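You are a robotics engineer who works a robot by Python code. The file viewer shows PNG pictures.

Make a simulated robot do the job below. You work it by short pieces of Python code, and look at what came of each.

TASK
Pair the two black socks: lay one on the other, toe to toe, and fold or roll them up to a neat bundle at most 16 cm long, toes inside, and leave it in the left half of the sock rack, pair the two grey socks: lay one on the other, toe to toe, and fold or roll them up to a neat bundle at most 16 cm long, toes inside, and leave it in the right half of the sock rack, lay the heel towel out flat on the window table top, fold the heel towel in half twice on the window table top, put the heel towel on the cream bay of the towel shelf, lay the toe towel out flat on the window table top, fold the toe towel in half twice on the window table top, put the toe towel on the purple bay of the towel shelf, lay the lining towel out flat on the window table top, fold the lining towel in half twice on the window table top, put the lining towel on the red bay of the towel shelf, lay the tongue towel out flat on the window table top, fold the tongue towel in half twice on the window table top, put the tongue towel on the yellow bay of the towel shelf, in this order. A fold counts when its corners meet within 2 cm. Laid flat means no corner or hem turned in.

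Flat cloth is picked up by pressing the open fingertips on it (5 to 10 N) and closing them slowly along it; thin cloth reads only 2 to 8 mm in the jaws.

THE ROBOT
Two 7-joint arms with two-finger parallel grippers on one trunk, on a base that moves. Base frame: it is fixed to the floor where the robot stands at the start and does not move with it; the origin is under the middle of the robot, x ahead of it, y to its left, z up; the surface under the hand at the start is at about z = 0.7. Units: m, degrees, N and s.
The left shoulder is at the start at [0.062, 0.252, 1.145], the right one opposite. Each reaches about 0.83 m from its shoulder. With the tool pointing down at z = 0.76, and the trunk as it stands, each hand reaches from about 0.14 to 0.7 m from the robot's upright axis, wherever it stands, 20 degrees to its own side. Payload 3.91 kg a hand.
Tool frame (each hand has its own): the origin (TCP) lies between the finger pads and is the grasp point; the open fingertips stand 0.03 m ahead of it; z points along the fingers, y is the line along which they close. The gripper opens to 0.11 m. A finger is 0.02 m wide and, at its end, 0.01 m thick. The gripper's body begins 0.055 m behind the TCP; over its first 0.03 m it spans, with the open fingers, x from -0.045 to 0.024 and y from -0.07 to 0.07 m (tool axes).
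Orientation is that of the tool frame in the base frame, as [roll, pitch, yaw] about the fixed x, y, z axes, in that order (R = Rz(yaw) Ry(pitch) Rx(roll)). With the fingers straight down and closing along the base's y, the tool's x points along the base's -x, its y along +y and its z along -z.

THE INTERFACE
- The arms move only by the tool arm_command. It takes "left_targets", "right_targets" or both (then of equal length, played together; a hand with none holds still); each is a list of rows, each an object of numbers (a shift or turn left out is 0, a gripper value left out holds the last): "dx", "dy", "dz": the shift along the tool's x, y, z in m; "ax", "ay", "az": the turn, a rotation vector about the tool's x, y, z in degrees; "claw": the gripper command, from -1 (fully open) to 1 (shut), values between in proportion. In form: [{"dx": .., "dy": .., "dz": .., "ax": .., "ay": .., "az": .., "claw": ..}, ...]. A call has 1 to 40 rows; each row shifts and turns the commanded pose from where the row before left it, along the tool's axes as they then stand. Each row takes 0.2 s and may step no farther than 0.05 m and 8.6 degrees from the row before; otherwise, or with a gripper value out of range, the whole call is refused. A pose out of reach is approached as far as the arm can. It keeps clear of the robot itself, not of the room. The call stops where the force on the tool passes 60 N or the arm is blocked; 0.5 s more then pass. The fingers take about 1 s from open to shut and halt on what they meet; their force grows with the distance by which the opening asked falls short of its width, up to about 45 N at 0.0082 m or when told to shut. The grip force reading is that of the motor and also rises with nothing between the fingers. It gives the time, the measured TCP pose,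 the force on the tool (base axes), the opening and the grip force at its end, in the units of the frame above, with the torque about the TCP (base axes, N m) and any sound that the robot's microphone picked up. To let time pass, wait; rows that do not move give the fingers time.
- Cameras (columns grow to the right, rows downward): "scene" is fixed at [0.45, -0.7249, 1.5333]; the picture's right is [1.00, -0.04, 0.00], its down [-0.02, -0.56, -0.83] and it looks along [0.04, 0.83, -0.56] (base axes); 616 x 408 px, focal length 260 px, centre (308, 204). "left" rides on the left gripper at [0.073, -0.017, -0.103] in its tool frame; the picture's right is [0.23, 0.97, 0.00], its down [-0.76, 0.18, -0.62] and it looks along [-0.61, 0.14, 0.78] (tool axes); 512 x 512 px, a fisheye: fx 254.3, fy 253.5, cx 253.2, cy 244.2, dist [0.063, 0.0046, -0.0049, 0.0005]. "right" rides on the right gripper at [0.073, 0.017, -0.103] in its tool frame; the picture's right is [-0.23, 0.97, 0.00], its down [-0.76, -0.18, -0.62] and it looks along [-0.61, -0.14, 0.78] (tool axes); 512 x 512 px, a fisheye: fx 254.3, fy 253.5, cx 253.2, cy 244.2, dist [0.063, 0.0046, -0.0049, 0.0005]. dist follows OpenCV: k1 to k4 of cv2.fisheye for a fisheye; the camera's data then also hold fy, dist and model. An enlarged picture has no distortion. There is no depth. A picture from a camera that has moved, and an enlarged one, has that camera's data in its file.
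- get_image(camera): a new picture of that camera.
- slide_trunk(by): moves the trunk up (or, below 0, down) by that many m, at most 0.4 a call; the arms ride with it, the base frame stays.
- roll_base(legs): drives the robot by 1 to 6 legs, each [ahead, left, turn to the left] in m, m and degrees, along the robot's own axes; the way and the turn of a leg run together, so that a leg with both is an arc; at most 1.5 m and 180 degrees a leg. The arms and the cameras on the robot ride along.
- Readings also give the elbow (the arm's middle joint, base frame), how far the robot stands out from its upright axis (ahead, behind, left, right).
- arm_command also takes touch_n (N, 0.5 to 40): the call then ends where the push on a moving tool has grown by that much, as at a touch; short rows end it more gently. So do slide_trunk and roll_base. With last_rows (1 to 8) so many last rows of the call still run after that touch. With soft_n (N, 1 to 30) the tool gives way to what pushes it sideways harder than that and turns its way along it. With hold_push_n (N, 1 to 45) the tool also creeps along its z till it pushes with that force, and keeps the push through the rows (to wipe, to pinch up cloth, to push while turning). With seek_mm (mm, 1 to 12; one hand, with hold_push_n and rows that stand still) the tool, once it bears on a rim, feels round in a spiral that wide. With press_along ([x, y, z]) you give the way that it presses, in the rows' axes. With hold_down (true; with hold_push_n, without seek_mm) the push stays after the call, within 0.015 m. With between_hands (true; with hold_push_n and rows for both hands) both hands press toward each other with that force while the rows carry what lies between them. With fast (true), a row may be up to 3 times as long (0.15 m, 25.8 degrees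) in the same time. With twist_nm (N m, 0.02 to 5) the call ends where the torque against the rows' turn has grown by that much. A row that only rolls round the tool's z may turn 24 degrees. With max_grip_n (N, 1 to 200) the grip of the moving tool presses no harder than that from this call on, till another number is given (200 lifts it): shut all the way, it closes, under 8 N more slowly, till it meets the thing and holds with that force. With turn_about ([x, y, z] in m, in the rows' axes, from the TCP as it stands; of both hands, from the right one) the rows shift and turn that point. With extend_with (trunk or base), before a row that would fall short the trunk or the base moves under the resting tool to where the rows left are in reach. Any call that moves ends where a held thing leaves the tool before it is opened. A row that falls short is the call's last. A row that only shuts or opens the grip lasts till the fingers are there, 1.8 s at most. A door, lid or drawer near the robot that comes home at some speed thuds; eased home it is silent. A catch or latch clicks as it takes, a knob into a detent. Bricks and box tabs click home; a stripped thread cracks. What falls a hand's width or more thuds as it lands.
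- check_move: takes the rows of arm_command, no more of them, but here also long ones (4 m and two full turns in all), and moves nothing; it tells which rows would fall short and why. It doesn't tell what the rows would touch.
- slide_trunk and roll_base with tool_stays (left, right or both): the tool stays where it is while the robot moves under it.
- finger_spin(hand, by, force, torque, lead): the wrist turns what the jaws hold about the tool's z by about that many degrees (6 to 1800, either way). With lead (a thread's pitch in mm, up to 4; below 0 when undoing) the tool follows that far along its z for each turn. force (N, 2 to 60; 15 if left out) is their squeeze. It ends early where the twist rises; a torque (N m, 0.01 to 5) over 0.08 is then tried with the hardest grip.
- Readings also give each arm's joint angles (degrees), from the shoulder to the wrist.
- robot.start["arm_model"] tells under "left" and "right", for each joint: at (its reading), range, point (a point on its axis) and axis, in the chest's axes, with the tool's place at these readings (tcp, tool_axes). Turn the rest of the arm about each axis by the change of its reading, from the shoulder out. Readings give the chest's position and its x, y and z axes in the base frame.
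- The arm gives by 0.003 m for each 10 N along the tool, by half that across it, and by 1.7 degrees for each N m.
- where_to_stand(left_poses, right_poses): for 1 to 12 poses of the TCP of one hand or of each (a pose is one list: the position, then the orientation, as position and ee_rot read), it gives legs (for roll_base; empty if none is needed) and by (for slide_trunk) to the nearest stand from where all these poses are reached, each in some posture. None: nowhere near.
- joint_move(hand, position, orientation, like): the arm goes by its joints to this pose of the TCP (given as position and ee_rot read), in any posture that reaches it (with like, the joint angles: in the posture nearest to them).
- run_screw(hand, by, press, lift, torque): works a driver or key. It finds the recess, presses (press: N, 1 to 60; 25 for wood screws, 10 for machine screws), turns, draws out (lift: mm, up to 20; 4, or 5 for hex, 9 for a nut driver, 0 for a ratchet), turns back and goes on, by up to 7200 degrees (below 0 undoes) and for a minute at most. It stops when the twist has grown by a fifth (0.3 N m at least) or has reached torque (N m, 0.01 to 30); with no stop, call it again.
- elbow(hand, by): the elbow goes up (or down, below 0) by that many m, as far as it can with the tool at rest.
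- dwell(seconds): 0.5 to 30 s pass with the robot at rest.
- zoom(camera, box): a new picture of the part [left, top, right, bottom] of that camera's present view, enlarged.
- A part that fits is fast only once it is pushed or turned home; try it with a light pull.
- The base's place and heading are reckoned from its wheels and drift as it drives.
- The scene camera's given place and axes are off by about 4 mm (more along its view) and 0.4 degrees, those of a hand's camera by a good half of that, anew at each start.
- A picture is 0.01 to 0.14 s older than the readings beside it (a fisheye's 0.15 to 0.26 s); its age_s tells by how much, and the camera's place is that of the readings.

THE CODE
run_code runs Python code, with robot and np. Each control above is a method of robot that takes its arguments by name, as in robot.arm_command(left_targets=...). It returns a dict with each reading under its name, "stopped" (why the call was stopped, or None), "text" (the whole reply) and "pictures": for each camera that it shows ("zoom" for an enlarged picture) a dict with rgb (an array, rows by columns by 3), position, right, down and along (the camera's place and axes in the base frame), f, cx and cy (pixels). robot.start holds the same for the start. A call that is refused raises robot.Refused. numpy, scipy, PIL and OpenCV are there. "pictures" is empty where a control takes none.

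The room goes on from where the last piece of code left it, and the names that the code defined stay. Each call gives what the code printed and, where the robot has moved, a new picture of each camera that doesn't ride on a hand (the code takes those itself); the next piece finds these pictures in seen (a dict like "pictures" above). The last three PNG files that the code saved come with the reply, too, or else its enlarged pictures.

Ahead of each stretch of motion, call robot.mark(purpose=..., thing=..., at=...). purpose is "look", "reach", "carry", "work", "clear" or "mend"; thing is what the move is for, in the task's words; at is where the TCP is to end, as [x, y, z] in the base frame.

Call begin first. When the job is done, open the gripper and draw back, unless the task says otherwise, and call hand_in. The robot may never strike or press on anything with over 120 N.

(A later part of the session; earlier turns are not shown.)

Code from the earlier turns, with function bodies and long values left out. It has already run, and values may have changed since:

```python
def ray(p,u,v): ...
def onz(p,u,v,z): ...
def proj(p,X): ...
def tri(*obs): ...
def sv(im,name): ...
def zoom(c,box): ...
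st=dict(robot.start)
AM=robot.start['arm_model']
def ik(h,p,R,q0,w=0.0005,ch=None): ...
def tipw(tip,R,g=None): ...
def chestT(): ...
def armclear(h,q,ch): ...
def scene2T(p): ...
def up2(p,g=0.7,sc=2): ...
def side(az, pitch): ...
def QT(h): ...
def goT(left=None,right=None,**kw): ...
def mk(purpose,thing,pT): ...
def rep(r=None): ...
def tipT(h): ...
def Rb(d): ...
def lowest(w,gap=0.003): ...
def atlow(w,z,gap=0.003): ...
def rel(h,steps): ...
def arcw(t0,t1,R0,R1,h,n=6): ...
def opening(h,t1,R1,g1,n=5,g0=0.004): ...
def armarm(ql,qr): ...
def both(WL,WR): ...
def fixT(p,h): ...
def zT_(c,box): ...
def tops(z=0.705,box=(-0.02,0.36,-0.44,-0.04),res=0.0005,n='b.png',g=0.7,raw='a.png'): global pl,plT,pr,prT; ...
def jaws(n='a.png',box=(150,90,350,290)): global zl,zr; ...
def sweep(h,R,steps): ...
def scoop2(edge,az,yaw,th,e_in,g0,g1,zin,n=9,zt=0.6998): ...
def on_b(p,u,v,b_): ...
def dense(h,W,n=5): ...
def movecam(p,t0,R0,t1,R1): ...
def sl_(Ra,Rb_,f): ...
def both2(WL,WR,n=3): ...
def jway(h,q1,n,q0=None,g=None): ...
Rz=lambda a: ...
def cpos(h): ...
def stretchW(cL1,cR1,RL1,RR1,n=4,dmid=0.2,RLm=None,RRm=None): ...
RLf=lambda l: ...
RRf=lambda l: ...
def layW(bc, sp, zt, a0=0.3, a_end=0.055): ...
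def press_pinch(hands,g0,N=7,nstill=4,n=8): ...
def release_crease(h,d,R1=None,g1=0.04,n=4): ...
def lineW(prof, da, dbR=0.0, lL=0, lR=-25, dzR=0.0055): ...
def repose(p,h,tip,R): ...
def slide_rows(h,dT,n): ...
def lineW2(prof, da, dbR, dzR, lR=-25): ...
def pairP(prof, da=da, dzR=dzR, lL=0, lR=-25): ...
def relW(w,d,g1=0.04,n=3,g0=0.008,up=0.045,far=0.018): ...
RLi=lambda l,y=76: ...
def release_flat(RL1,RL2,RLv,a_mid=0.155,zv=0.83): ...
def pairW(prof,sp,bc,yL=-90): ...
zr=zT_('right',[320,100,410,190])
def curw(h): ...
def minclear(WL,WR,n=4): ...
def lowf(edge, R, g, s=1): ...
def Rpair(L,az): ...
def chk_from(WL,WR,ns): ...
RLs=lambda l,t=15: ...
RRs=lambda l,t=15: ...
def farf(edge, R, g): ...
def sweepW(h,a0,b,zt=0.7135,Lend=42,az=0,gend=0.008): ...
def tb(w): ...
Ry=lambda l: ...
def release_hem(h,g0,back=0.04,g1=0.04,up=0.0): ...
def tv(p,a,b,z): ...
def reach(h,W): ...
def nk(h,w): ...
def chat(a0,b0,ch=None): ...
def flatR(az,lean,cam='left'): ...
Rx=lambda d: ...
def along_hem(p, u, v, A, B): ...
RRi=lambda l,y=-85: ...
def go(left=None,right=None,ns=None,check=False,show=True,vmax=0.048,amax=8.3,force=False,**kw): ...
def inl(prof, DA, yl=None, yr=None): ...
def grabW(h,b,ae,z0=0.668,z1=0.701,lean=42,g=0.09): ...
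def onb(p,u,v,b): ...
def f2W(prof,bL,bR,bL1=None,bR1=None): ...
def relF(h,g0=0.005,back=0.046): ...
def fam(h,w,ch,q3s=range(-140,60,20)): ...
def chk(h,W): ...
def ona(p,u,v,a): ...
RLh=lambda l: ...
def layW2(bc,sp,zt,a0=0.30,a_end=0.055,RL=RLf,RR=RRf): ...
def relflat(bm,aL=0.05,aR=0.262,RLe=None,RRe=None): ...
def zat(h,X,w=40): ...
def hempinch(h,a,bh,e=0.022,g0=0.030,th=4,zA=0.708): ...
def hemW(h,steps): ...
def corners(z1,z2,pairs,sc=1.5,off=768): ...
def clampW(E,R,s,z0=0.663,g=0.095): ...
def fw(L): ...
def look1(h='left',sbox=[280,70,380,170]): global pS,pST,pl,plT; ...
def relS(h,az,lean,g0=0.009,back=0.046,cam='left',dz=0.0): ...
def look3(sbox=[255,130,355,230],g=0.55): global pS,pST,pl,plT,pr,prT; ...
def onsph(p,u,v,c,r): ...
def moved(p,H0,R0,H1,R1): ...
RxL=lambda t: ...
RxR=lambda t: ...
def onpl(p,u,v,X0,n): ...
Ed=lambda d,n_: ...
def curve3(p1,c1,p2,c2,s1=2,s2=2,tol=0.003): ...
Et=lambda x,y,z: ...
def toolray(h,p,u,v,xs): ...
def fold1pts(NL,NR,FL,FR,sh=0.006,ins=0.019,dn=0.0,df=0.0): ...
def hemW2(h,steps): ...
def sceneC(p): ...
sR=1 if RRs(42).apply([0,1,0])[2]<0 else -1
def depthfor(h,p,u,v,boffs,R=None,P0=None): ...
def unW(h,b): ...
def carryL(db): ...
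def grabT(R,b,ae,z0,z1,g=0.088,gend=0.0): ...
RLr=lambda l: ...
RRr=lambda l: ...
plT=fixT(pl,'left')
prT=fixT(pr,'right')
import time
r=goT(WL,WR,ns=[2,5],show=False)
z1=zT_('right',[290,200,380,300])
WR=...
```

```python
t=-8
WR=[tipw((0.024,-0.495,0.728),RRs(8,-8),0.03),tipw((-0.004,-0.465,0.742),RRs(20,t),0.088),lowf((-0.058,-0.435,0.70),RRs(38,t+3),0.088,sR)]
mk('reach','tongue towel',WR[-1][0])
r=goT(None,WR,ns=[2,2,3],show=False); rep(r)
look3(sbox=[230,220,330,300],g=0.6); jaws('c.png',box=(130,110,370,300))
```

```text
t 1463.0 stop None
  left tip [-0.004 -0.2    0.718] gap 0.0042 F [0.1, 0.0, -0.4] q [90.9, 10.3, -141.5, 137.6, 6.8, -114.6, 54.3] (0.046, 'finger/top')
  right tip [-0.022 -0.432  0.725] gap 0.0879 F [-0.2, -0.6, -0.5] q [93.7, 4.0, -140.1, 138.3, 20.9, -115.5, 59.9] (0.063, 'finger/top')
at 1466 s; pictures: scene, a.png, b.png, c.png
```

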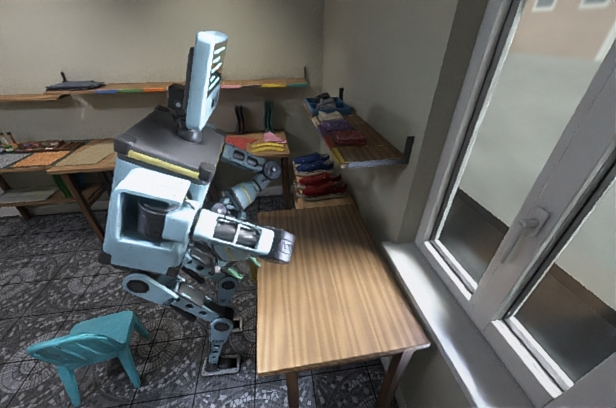

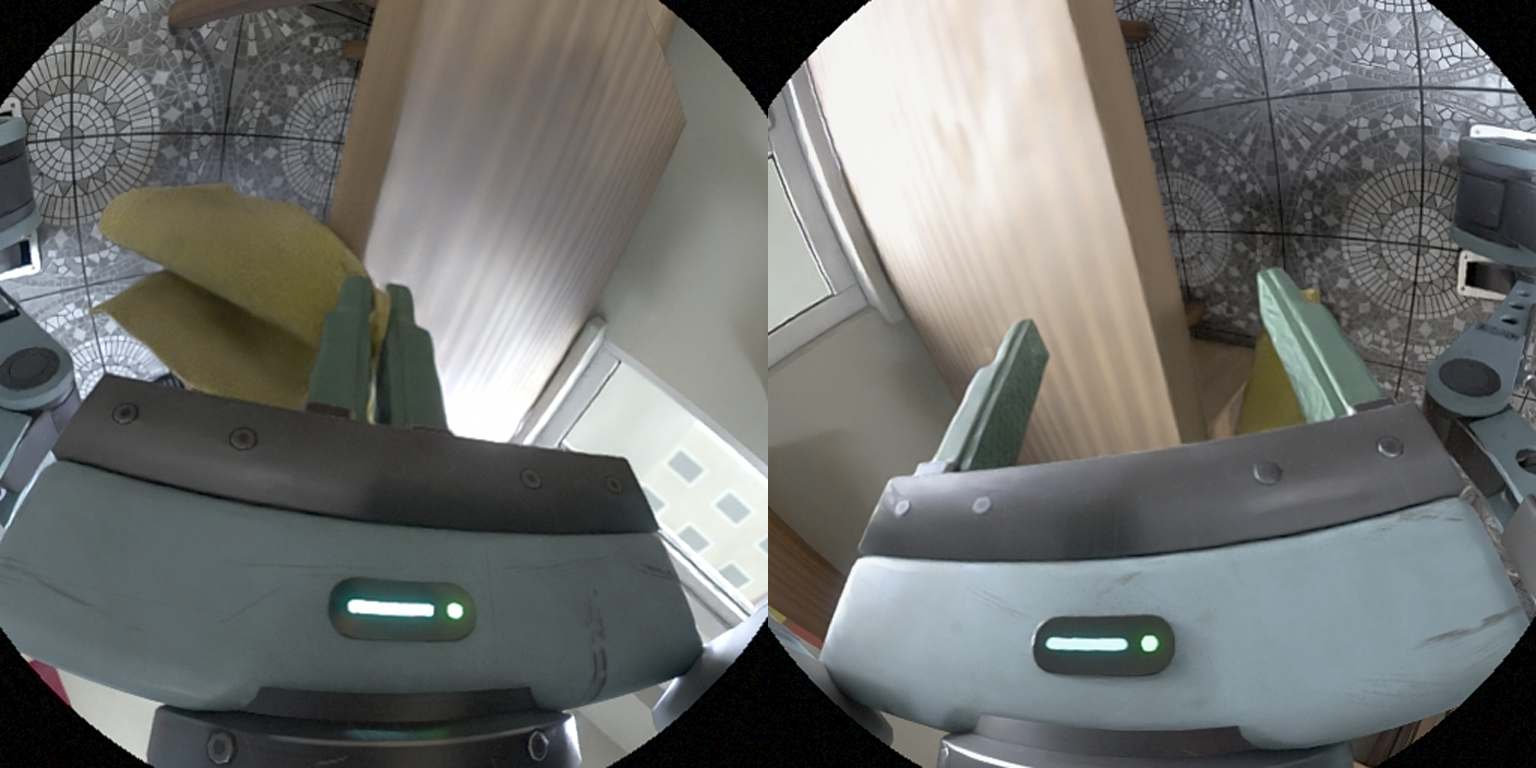

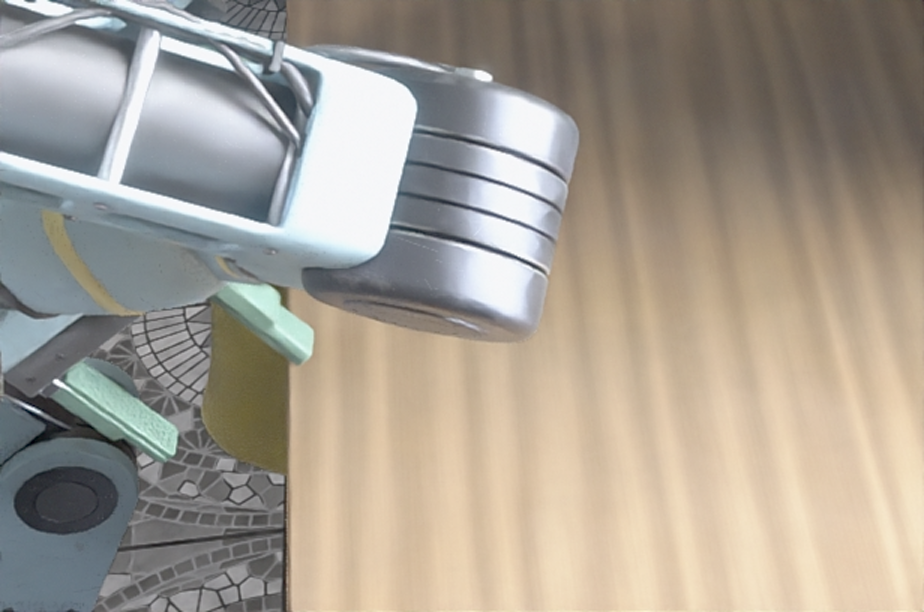

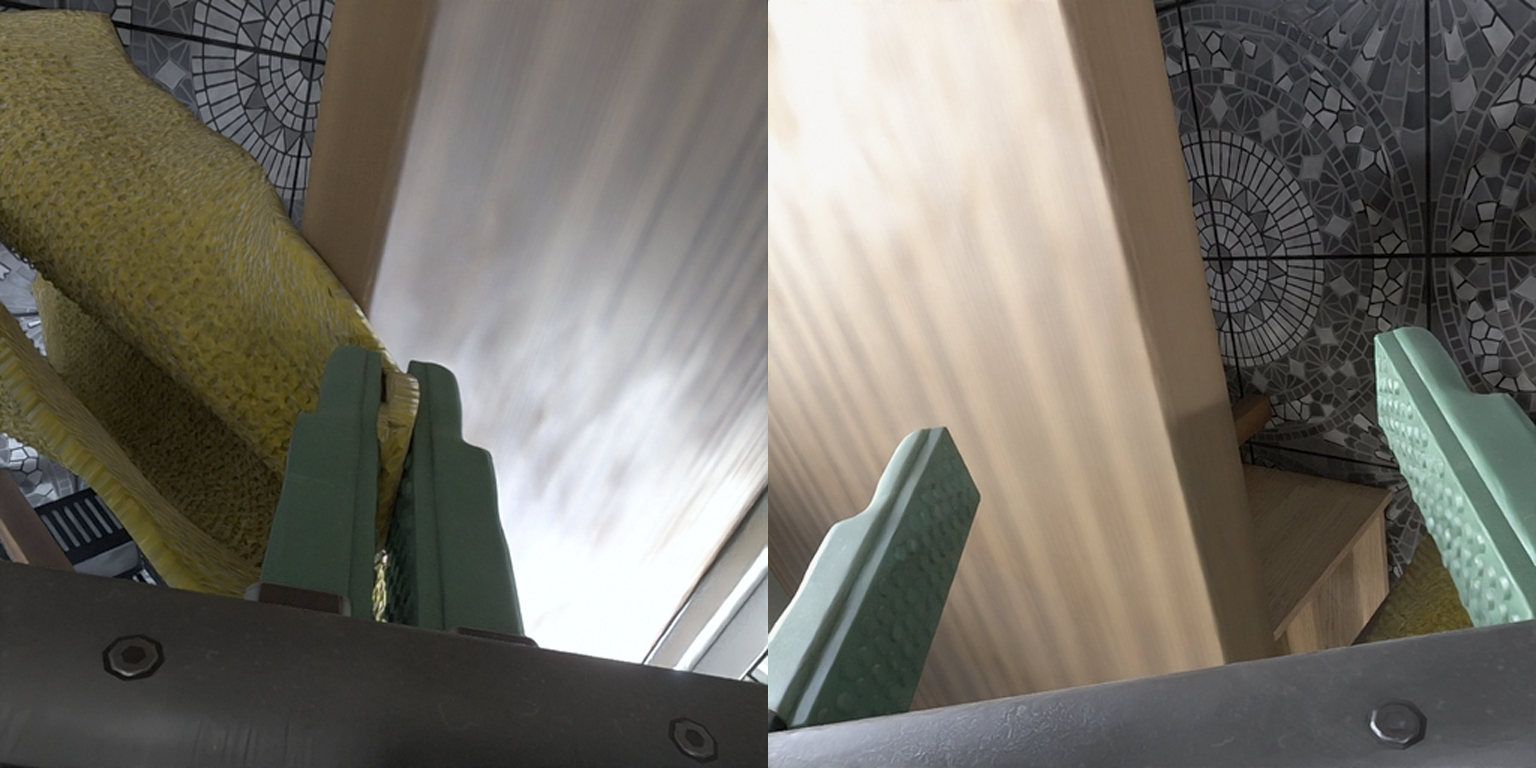

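```python
z1=zT_('left',[40,90,270,320]); z2=zT_('right',[290,160,420,300])
sv(up2(z1,0.5,1.8),'a.png'); sv(up2(z2,0.5,1.5),'b.png')
print(plT['position'],prT['position'])
```

```text
[-0.10527462 -0.13091892  0.80743121] [-0.12242813 -0.49501375  0.82106023]
at 1469 s; pictures: a.png, b.png
```

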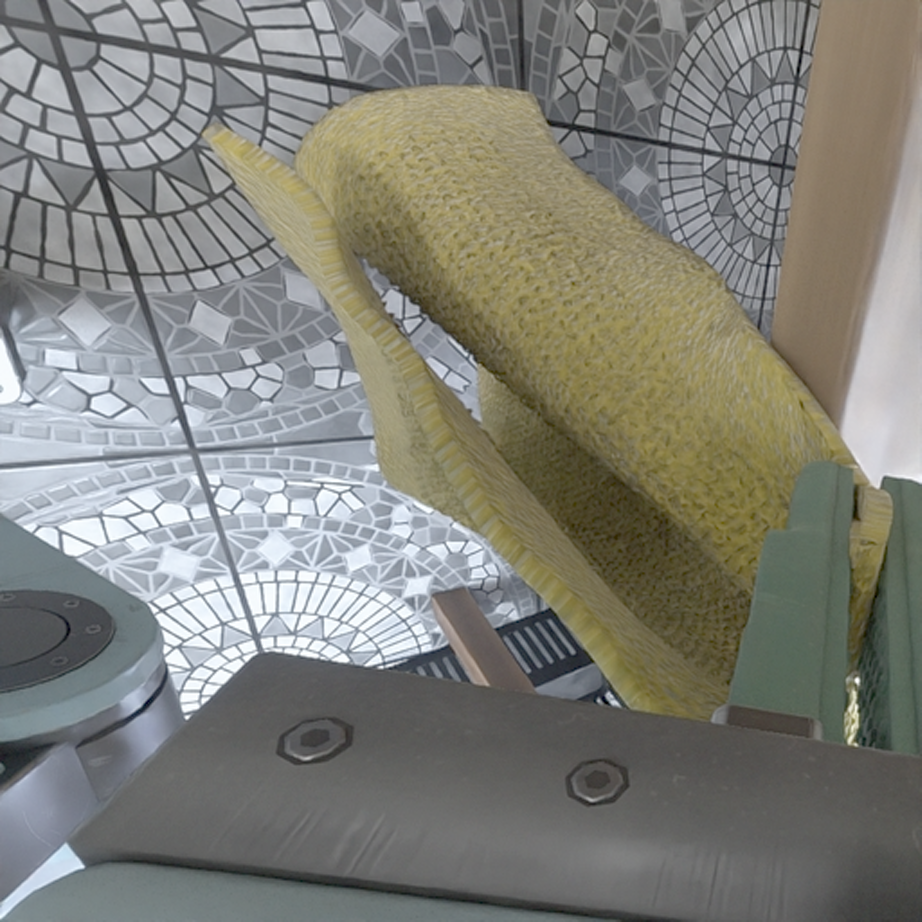

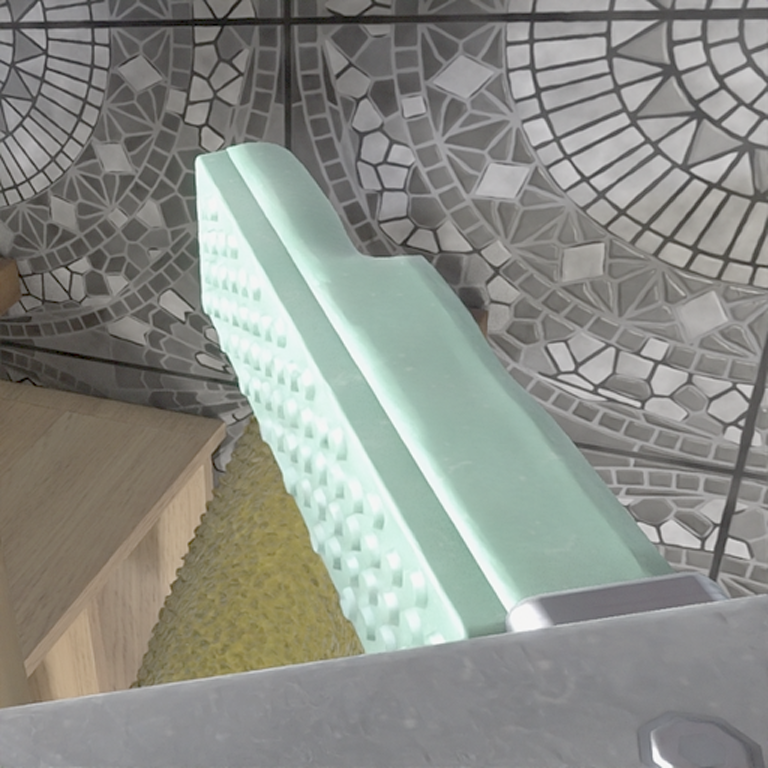

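```python
ims=[];Z=[]
for i in range(6):
    z=zT_('left',[40,90,270,320]); Z.append(z); ims.append(up2(z,0.5,1.0)); time.sleep(0.15)
sv(np.vstack([np.hstack(ims[:3]),np.hstack(ims[3:])]),'a.png')
z2=zoom('scene',[230,230,290,290]); sv(up2(z2,0.5,1.5),'b.png')
print(scene2T(z2)['position'])
```

```text
[ 0.08897002 -1.17994574  1.5333    ]
at 1474 s; pictures: a.png, b.png
```

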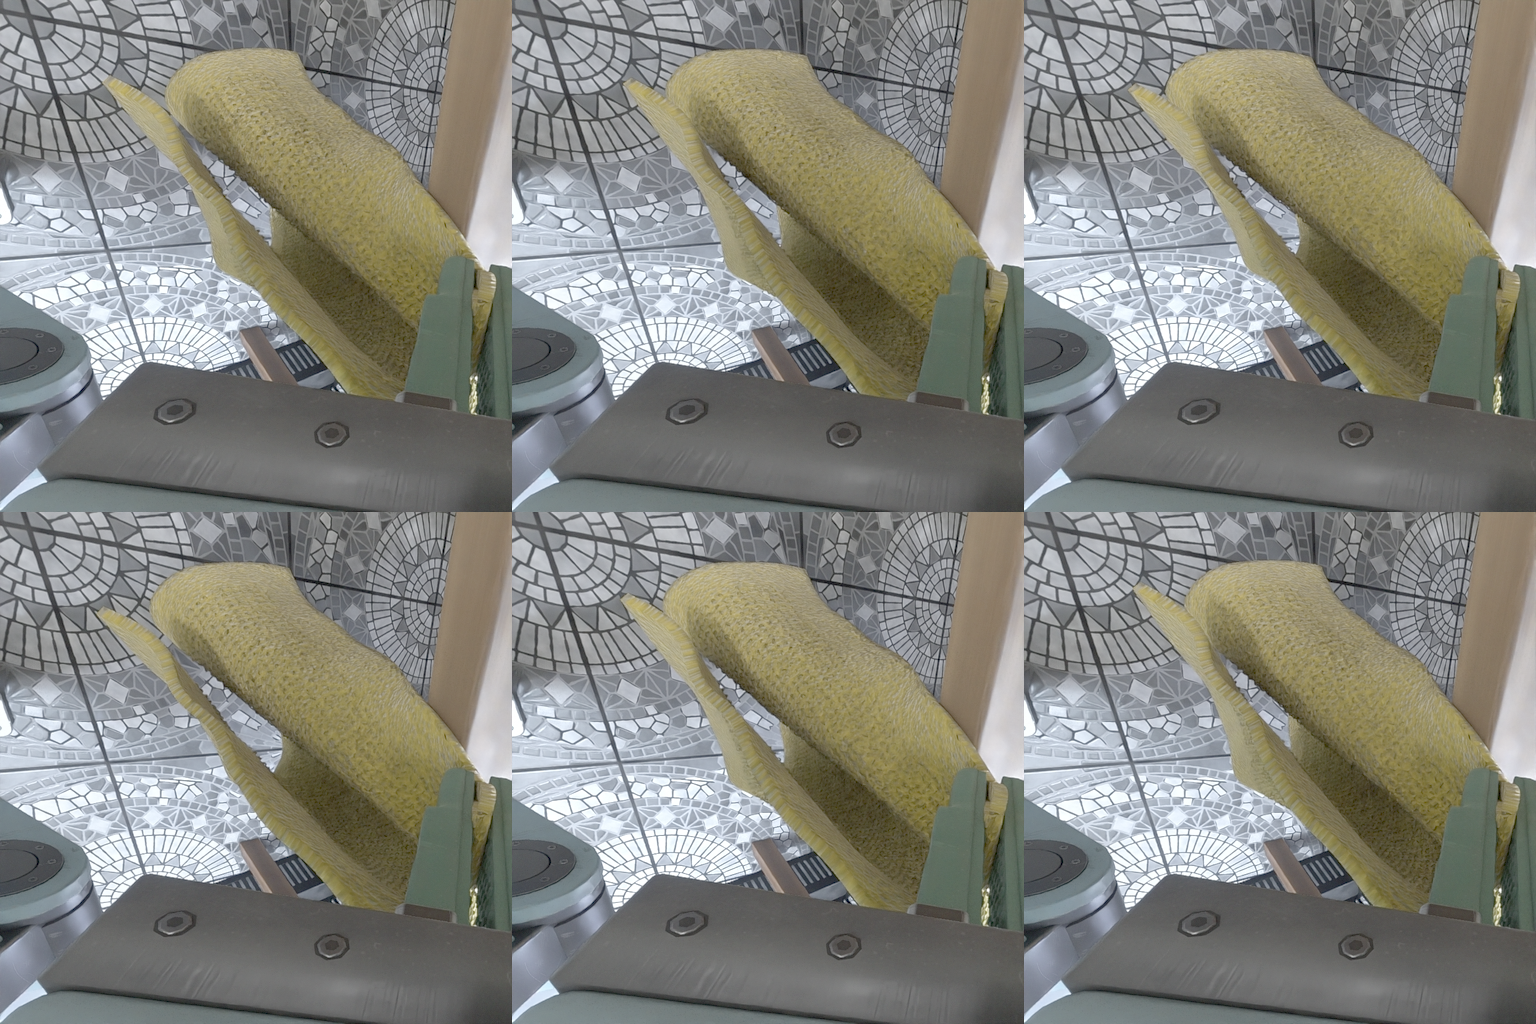

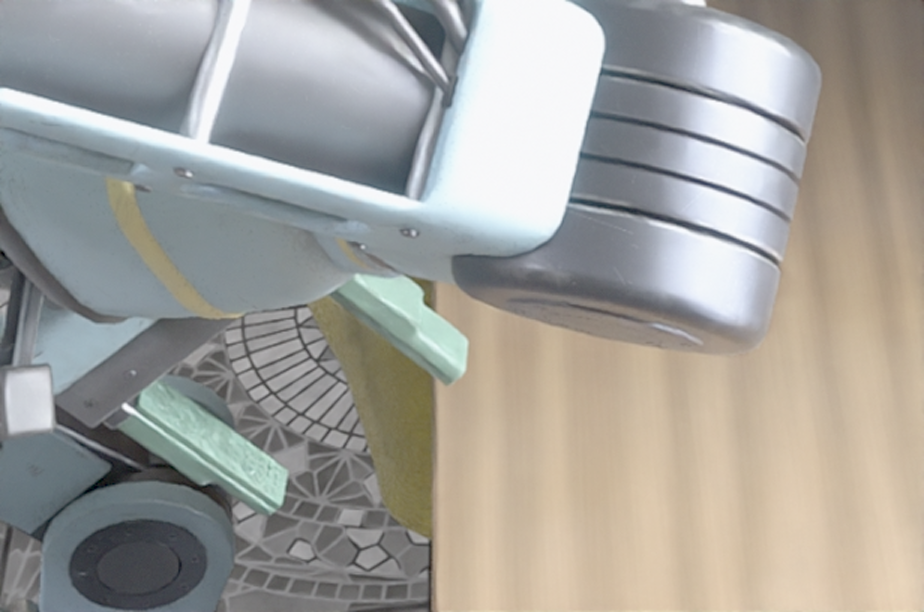

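```python
def onsph(p,u,v,C,r):
    o,d=ray(p,u,v);d=d/np.linalg.norm(d);b=d@(o-C);c=(o-C)@(o-C)-r*r;t=-b+np.sqrt(b*b-c);return (o+d*t).round(3)
G=np.array([-0.01,-0.205,0.725])
z=Z[-1]
for nm,(u,v) in dict(Cb=(112,78),Cd=(297,55),bendD=(170,85),foldB=(210,260),mid=(273,215)).items():
    print(nm,[onsph(z,u,v,G,r) for r in(0.22,0.24,0.28)])
```

```text
Cb [array([-0.074, -0.189,  0.515]), array([-0.072, -0.193,  0.493]), array([-0.067, -0.201,  0.451])]
Cd [array([ 0.018, -0.166,  0.51 ]), array([ 0.026, -0.169,  0.491]), array([ 0.043, -0.173,  0.452])]
bendD [array([-0.05 , -0.19 ,  0.509]), array([-0.046, -0.194,  0.488]), array([-0.038, -0.203,  0.446])]
foldB [array([-0.05 , -0.286,  0.524]), array([-0.047, -0.296,  0.506]), array([-0.04 , -0.316,  0.47 ])]
mid [array([-0.004, -0.263,  0.513]), array([ 0.002, -0.272,  0.495]), array([ 0.014, -0.288,  0.459])]
at 1474 s; pictures: none, as the robot has not moved
```

```python
print([ (j['range']) for j in robot.start['arm_model']['right']['joints']] if 'joints' in robot.start['arm_model']['right'] else robot.start['arm_model']['right'].keys())
print(chestT())
```

```text
dict_keys(['at', 'range', 'point', 'axis', 'slides', 'tcp', 'tool_axes'])
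(array([-0.21764872, -0.3144112 ,  1.1398    ]), array([[ 8.88746583e-01,  1.52629070e-02,  4.58112375e-01],
       [-1.36000210e-02,  9.99845255e-01, -6.80970034e-03],
       [-4.58200000e-01, -2.00000000e-04,  8.88900000e-01]]))
at 1474 s; pictures: none, as the robot has not moved
```

```python
print(AM['right']['range'])
ch=chestT(); qr=np.array(st['right_joint angles']); ql=np.array(st['left_joint angles'])
def track(h,W,n=6):
    q=np.array(st[h+'_joint angles']);e=0;m=(9,)
    for p,R in dense(h,W,n):
        q,e1=ik(h,p,R,q,ch=ch);e=max(e,e1);m=min(m,tuple(armclear(h,q,ch)[:2]))
    return q,e,m
for az in(20,45,70,90):
  for pit in(-15,0):
    Rg=side(az,pit); X=np.array([0.22,-0.31,0.88])
    pre=X-0.07*Rg.apply([0,0,1])
    W=[tipw((0.06,-0.47,0.79),sl_(QT('right'),Rg,0.25)),tipw((0.13,-0.44,0.86),sl_(QT('right'),Rg,0.6)),tipw(pre,Rg),tipw(X,Rg)]
    print(az,pit,track('right',W)); goT(None,W,ns=[2,2,2,2],check=True)
```

```text
[[-66.0, 170.0], [-23.0, 147.0], [-147.0, 147.0], [2.0, 144.0], [-164.0, 164.0], [-115.0, 115.0], [-172.0, 172.0]]
20 -15 (array([ 123.9,    5. , -136.9,  125.2,   -3.4,  -91.8,  133.3]), 3.173, (0.062, 'finger/top'))
[3, 4, 5, 2] right hand would fall short: row 2, 3, 4 (row 2: joint 4 at its end (1 is at the shoulder); short by 0.038 m and 7.0 degrees; another posture of the arm reaches the last pose; with extend_with the robot looks for a place from which the rows are in reach)
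20 0 (array([ 103.8,   14.7, -128.2,  118.8,  -32. ,  -95.8,  117.5]), 2.843, (0.061, 'finger/top'))
[3, 5, 5, 2] right hand would fall short: row 1, 2, 3, 4 (row 1: joint 4 at its end (1 is at the shoulder); short by 0.004 m and 1.0 degrees; another posture of the arm reaches the last pose; with extend_with the robot looks for a place from which the rows are in reach)
45 -15 (array([ 18.9, -23. ,  -8.1, 124.5,  31. , -66.2, -51.7]), 3.472, (0.059, 'finger/top'))
[3, 4, 5, 2] right hand would fall short: row 1, 2, 3, 4, 5, 6 (row 1: joint 4 at its end (1 is at the shoulder); short by 0.008 m and 1.0 degrees; another posture of the arm reaches the last pose; with extend_with the robot looks for a place from which the rows are in reach)
45 0 (array([ 14.9, -23. ,  -4.2, 118.2,  54.7, -54.7, -71.3]), 3.343, (0.057, 'finger/top'))
[3, 4, 5, 2] right hand would fall short: row 1, 2, 3, 4, 5 (row 1: joint 4 at its end (1 is at the shoulder); short by 0.009 m and 2.0 degrees; another posture of the arm reaches the last pose; with extend_with the robot looks for a place from which the rows are in reach)
70 -15 (array([ 34.9,  -3.5,  -8.4, 112.7,  60.1, -76.2, -52.4]), 3.343, (0.058, 'finger/top'))
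[3, 4, 5, 2] right hand would fall short: row 1, 2, 3, 4, 5, 6, 7 (row 1: joint 4 at its end (1 is at the shoulder); short by 0.012 m and 2.0 degrees; another posture of the arm reaches the last pose; with extend_with the robot looks for a place from which the rows are in reach)
70 0 (array([ 30.5, -11.9,   0.3, 106.3,  72.3, -75.5, -70.3]), 3.325, (0.055, 'finger/top'))
[3, 5, 5, 2] right hand would fall short: row 1, 2, 3, 4, 5, 6, 7 (row 1: joint 4 at its end (1 is at the shoulder); short by 0.013 m and 2.0 degrees; another posture of the arm reaches the last pose; with extend_with the robot looks for a place from which the rows are in reach)
90 -15 (array([ 46.8,   1. ,  -9.5,  97.3,  76.8, -88.1, -62. ]), 3.054, (0.057, 'finger/top'))
[3, 4, 5, 2] right hand would fall short: row 1, 2, 3, 4, 5, 6, 7, 8 (row 1: joint 4 at its end (1 is at the shoulder); short by 0.015 m and 2.0 degrees; another posture of the arm reaches the last pose; with extend_with the robot looks for a place from which the rows are in reach)
90 0 (array([ 43.4,  -4. ,  -3.1,  90.4,  86.3, -87.8, -73.2]), 3.145, (0.054, 'finger/top'))
[4, 5, 5, 2] right hand would fall short: row 1, 2, 3, 4, 5, 6, 7, 8, 9 (row 1: joint 4 at its end (1 is at the shoulder); short by 0.005 m and 1.0 degrees; another posture of the arm reaches the last pose; with extend_with the robot looks for a place from which the rows are in reach)
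at 1474 s; pictures: scene
```

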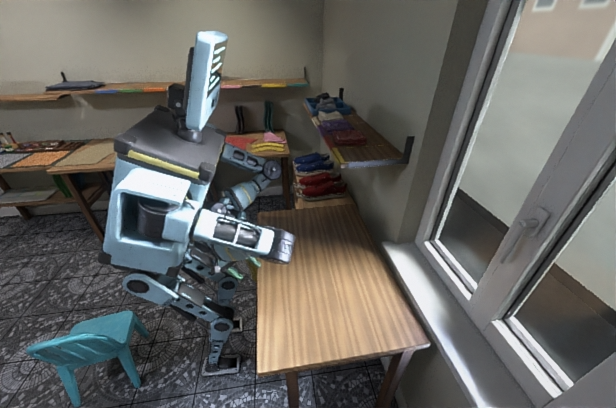

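```python
WL=[tipw((0.035,-0.215,0.765),RLs(38,-6)),tipw((0.115,-0.235,0.87),Rz(8)*RLs(30,-10)),tipw((0.195,-0.25,1.0),Rz(35)*RLs(20,-10)),tipw((0.235,-0.26,1.09),Rz(65)*RLs(13,-10)),tipw((0.245,-0.262,1.125),Rz(88)*RLs(10,-10))]
Rg=side(30,-8); R0=QT('right')
WR=[tipw((0.04,-0.45,0.755),R0),tipw((0.12,-0.46,0.785),sl_(R0,Rg,0.15)),tipw((0.17,-0.45,0.82),sl_(R0,Rg,0.45)),tipw((0.17,-0.43,0.85),sl_(R0,Rg,0.75)),tipw((0.16,-0.41,0.87),Rg)]
print(track('left',WL),track('right',WR)); minclear(WL,WR); goT(WL,WR,ns=[2,3,4,3,3],check=True)
```

```text
(array([ 141.6,    7.2,  -91.8,   64.7,  115.1, -115. ,   60.2]), 0, (0.047, 'finger/top')) (array([  92.7,   48.7, -121.3,  136.7,  -48. ,  -68.9,  106.2]), 0, (0.056, 'finger/top'))
armarm (0.091, 'fore', 'fore', 3) L (0.048, 'finger/top', 0) R (0.056, 'finger/top', 1) err 0
[2, 4, 4, 4, 3] every row is in reach
at 1474 s; pictures: scene
```

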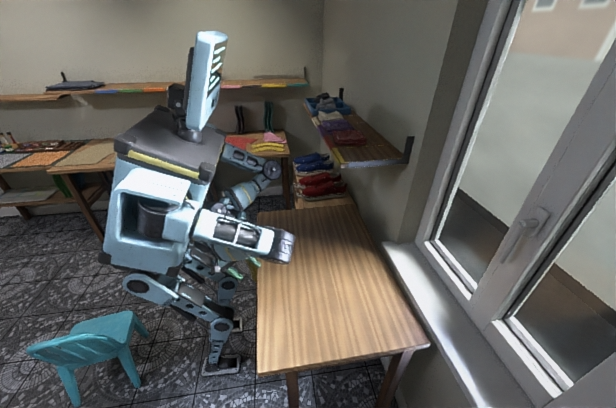

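```python
mk('mend','tongue towel',WL[-1][0])
r=goT(WL,WR,ns=[2,4,4,4,4],show=False); rep(r)
time.sleep(2.0)
look3(sbox=[220,130,360,260],g=0.6)
```

```text
t 1478.4 stop None
  left tip [ 0.246 -0.262  1.126] gap 0.0042 F [0.8, -0.8, -0.4] q [146.9, 6.3, -101.7, 64.0, 122.9, -110.1, 56.7] (0.088, 'body/shelf')
  right tip [ 0.161 -0.411  0.869] gap 0.0879 F [0.2, -0.1, -0.4] q [82.1, 52.3, -109.4, 136.6, -47.6, -62.6, 100.5] (0.09, 'cam/top')
at 1481 s; pictures: scene, a.png, b.png
```

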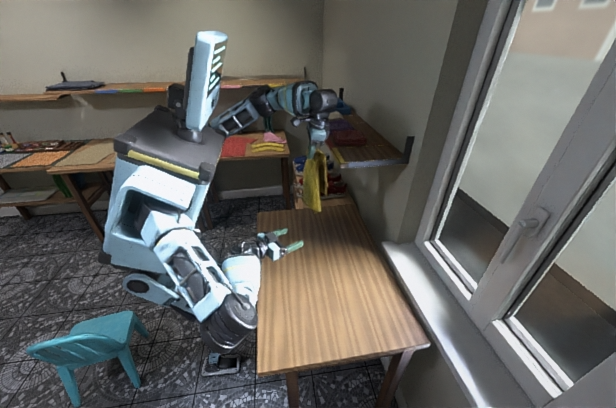

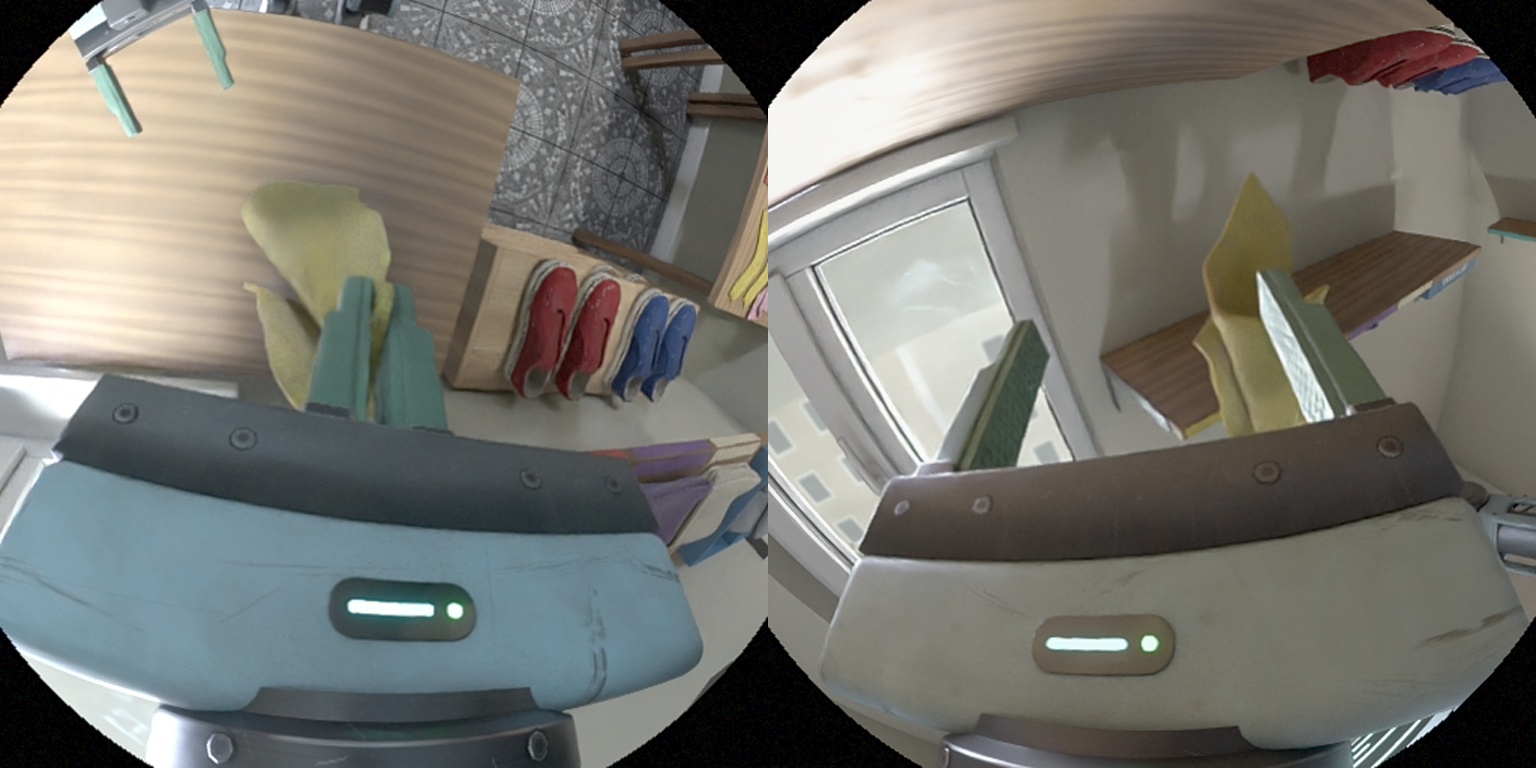

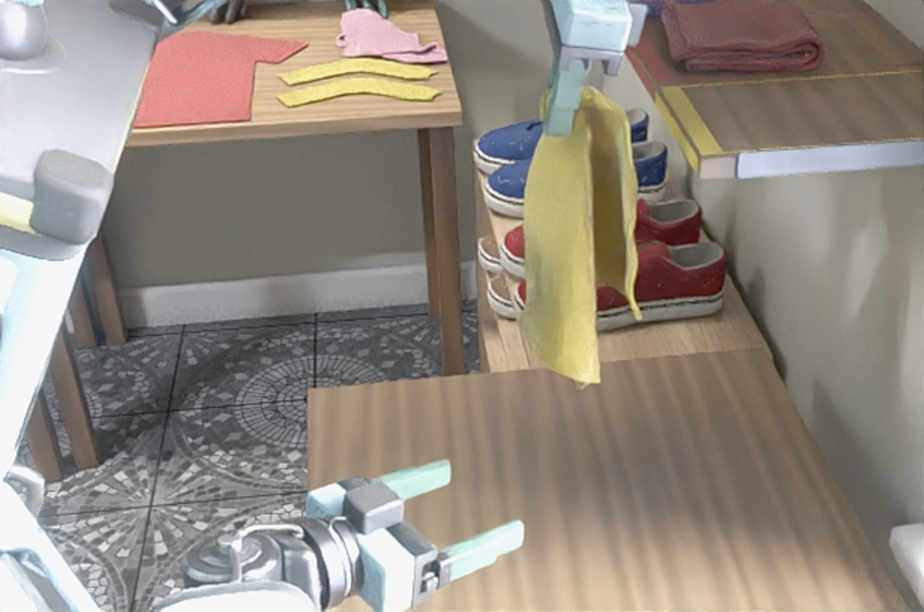

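```python
time.sleep(2)
z1=zT_('left',[130,100,290,290]); z2=zT_('right',[250,100,410,300]); z3=sceneC(scene2T(zoom('scene',[280,135,360,220])))
sv(np.hstack([up2(z1,0.6,1.5),up2(z2,0.5,1.5)]) if z1['rgb'].shape==z2['rgb'].shape else up2(z1,0.6,1.5),'a.png'); sv(up2(z3,0.6,1.5),'b.png')
print(z1['rgb'].shape,z2['rgb'].shape,z3['rgb'].shape)
```

```text
(512, 512, 3) (512, 512, 3) (408, 616, 3)
at 1485 s; pictures: a.png, b.png
```

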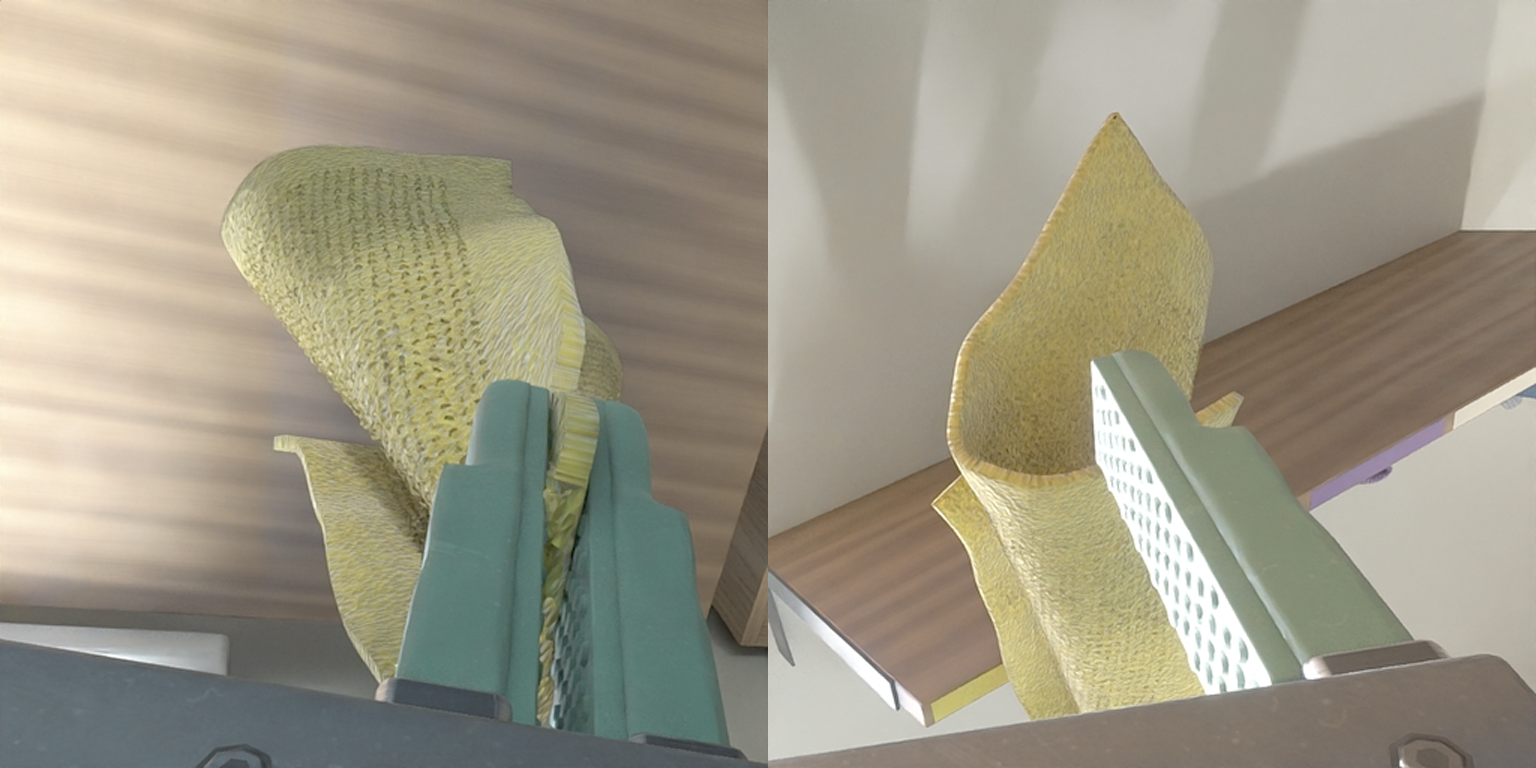

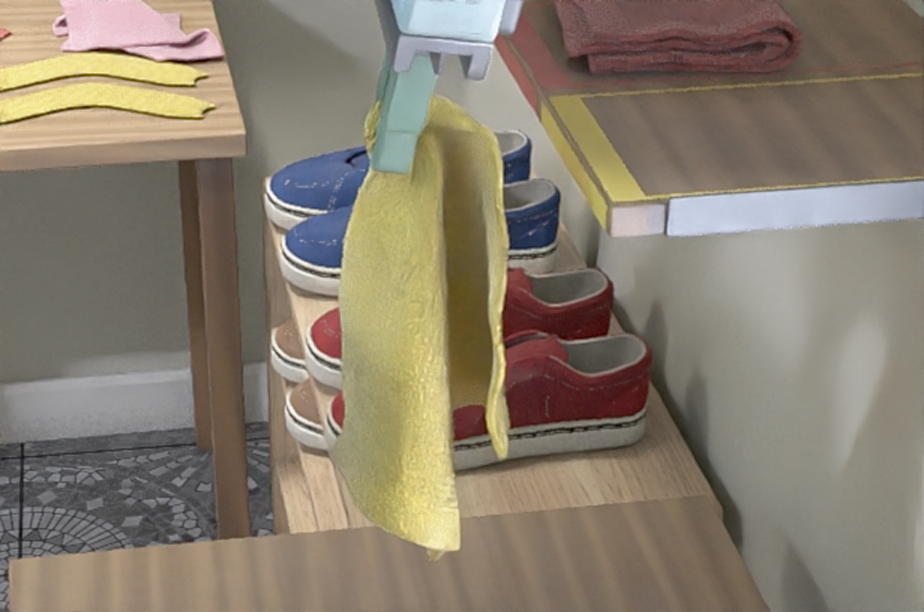

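```python
s=1.5
Cb=tri((z1,276/s,442/s),(z2,(935-768)/s,504/s),(z3,502/s,458/s)); print('Cb',Cb)
print('Cd',tri((z1,511/s,161/s),(z2,(1240-768)/s,394/s)), tri((z2,(1240-768)/s,394/s),(z3,329/s,452/s)))
print('Cc',tri((z2,(1115-768)/s,115/s),(z3,435/s,559/s)))
# hem points: scene hem is nearly in an a=const plane
for uv in((495,425),(498,380),(497,300),(497,220),(497,150)):
    o,d=ray(z3,uv[0]/s,uv[1]/s); P_=[o+d*t for t in np.linspace(0.9,1.25,8)]
    print(uv,[tuple((np.array(proj(z2,p))*s+[768,0]).round().astype(int).tolist())+(p.round(3).tolist(),) for p in P_[2:7]])
```

```text
Cb (array([ 0.3072, -0.3142,  0.9684]), [0.0039, 0.001, 0.0034])
Cd (array([ 0.2141, -0.2417,  0.927 ]), [0.0017, 0.0017]) (array([ 0.2167, -0.2355,  0.9297]), [0.0002, 0.0002])
Cc (array([ 0.2834, -0.2243,  0.8371]), [0.0025, 0.0025])
(495, 425) [(906, 630, [0.291, -0.347, 1.01]), (962, 532, [0.301, -0.306, 0.984]), (1015, 439, [0.311, -0.265, 0.958]), (1066, 349, [0.321, -0.223, 0.931]), (1114, 264, [0.331, -0.182, 0.905])]
(498, 380) [(933, 652, [0.295, -0.335, 1.031]), (987, 559, [0.305, -0.294, 1.005]), (1038, 471, [0.315, -0.252, 0.98]), (1087, 387, [0.325, -0.21, 0.955]), (1133, 306, [0.335, -0.168, 0.929])]
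(497, 300) [(979, 692, [0.297, -0.315, 1.068]), (1030, 606, [0.308, -0.272, 1.044]), (1078, 525, [0.318, -0.229, 1.021]), (1124, 448, [0.328, -0.186, 0.997]), (1168, 374, [0.338, -0.143, 0.974])]
(497, 220) [(1016, 728, [0.3, -0.296, 1.105]), (1064, 649, [0.31, -0.252, 1.084]), (1110, 574, [0.321, -0.208, 1.062]), (1154, 503, [0.331, -0.164, 1.04]), (1196, 436, [0.341, -0.12, 1.019])]
(497, 150) [(1043, 759, [0.302, -0.281, 1.138]), (1090, 685, [0.313, -0.236, 1.118]), (1134, 614, [0.323, -0.192, 1.098]), (1175, 548, [0.333, -0.147, 1.078]), (1215, 485, [0.344, -0.102, 1.058])]
at 1485 s; pictures: none, as the robot has not moved
```

```python
print('lower hem',onz(z1,300/s,438/s,0.962),onz(z1,340/s,442/s,0.952),onz(z1,380/s,447/s,0.945))
print('up hem',onz(z1,298/s,450/s,0.983),onz(z1,312/s,500/s,1.01),onz(z1,330/s,580/s,1.057))
for zz in(0.93,0.97,1.0): print('mid fold silhouette',zz,[ (np.array(p).round(3)).tolist() for p in (onz(z1,222/s,230/s,zz),onz(z1,290/s,335/s,zz),onz(z1,360/s,420/s,zz))])
print('mid fold scene',[onb(z3,u/s,v/s,-0.31).round(3) for u,v in((445,300),(453,430),(460,540))])
az=84;Rg=side(az,-12);uz=Rg.apply([0,0,1]);print(Rg.apply([0,1,0]))
tipG=np.array([0.304,-0.283,0.972])
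g=0.05; lat=np.array([1,0,0])*0.016
WR=[tipw((0.235,-0.42,0.925),sl_(QT('right'),Rg,0.45),0.07),tipw(tipG+lat-0.10*uz-[0.012,0,0.012],sl_(QT('right'),Rg,0.9),g),tipw(tipG+lat-0.055*uz,Rg,g)]
print(track('right',WR+[tipw(tipG+lat,Rg)])); minclear(None,WR+[tipw(tipG+lat,Rg)]); goT(None,WR+[tipw(tipG+lat,Rg)],ns=[3,3,2,2],check=True)
```

```text
lower hem [ 0.31143945 -0.30745204  0.962     ] [ 0.31515297 -0.29382917  0.952     ] [ 0.31812926 -0.27914283  0.945     ]
up hem [ 0.30769898 -0.30743168  0.983     ] [ 0.31270383 -0.30207106  1.01      ] [ 0.31371543 -0.29621311  1.057     ]
mid fold silhouette 0.93 [[0.253, -0.336, 0.93], [0.285, -0.313, 0.93], [0.314, -0.287, 0.93]]
mid fold silhouette 0.97 [[0.246, -0.332, 0.97], [0.274, -0.312, 0.97], [0.3, -0.288, 0.97]]
mid fold silhouette 1.0 [[0.241, -0.329, 1.0], [0.267, -0.311, 1.0], [0.289, -0.29, 1.0]]
mid fold scene [array([ 0.27 , -0.31 ,  1.067]), array([ 0.277, -0.31 ,  0.986]), array([ 0.282, -0.31 ,  0.91 ])]
[-0.9945219   0.10452846  0.        ]
(array([ 94.1,  29.9, -73.7,  83.3, -42.8,  37. , 109.3]), 0, (0.069, 'body/shelf'))
armarm (0.133, 'finger', 'body', 15) L (0.088, 'body/shelf', 0) R (0.07, 'body/shelf', 15) err 0
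[3, 3, 2, 2] every row is in reach
at 1487 s; pictures: scene
```

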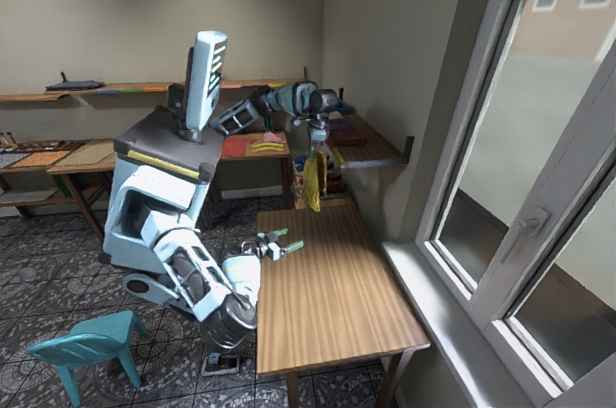

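```python
mk('reach','tongue towel',WR[-1][0])
r=goT(None,WR,ns=[3,3,2],show=False); rep(r)
z1=zT_('left',[100,100,290,290]); z2=zT_('right',[150,100,350,300]); z3=sceneC(scene2T(zoom('scene',[290,160,360,220])))
sv(np.hstack([up2(z1,0.6,1.5),up2(z2,0.5,1.5)]),'a.png'); sv(up2(z3,0.6,1.5),'b.png')
```

```text
t 1489.8 stop None
  left tip [ 0.246 -0.262  1.126] gap 0.0042 F [-0.6, 0.0, -0.9] q [147.0, 6.2, -101.8, 63.9, 122.8, -110.1, 56.6] (0.088, 'body/shelf')
  right tip [ 0.314 -0.337  0.984] gap 0.0498 F [0.7, 0.3, -0.5] q [87.0, 35.0, -61.2, 86.8, -50.5, 45.6, 114.0] (0.102, 'finger/shelf')
at 1491 s; pictures: scene, a.png, b.png
```

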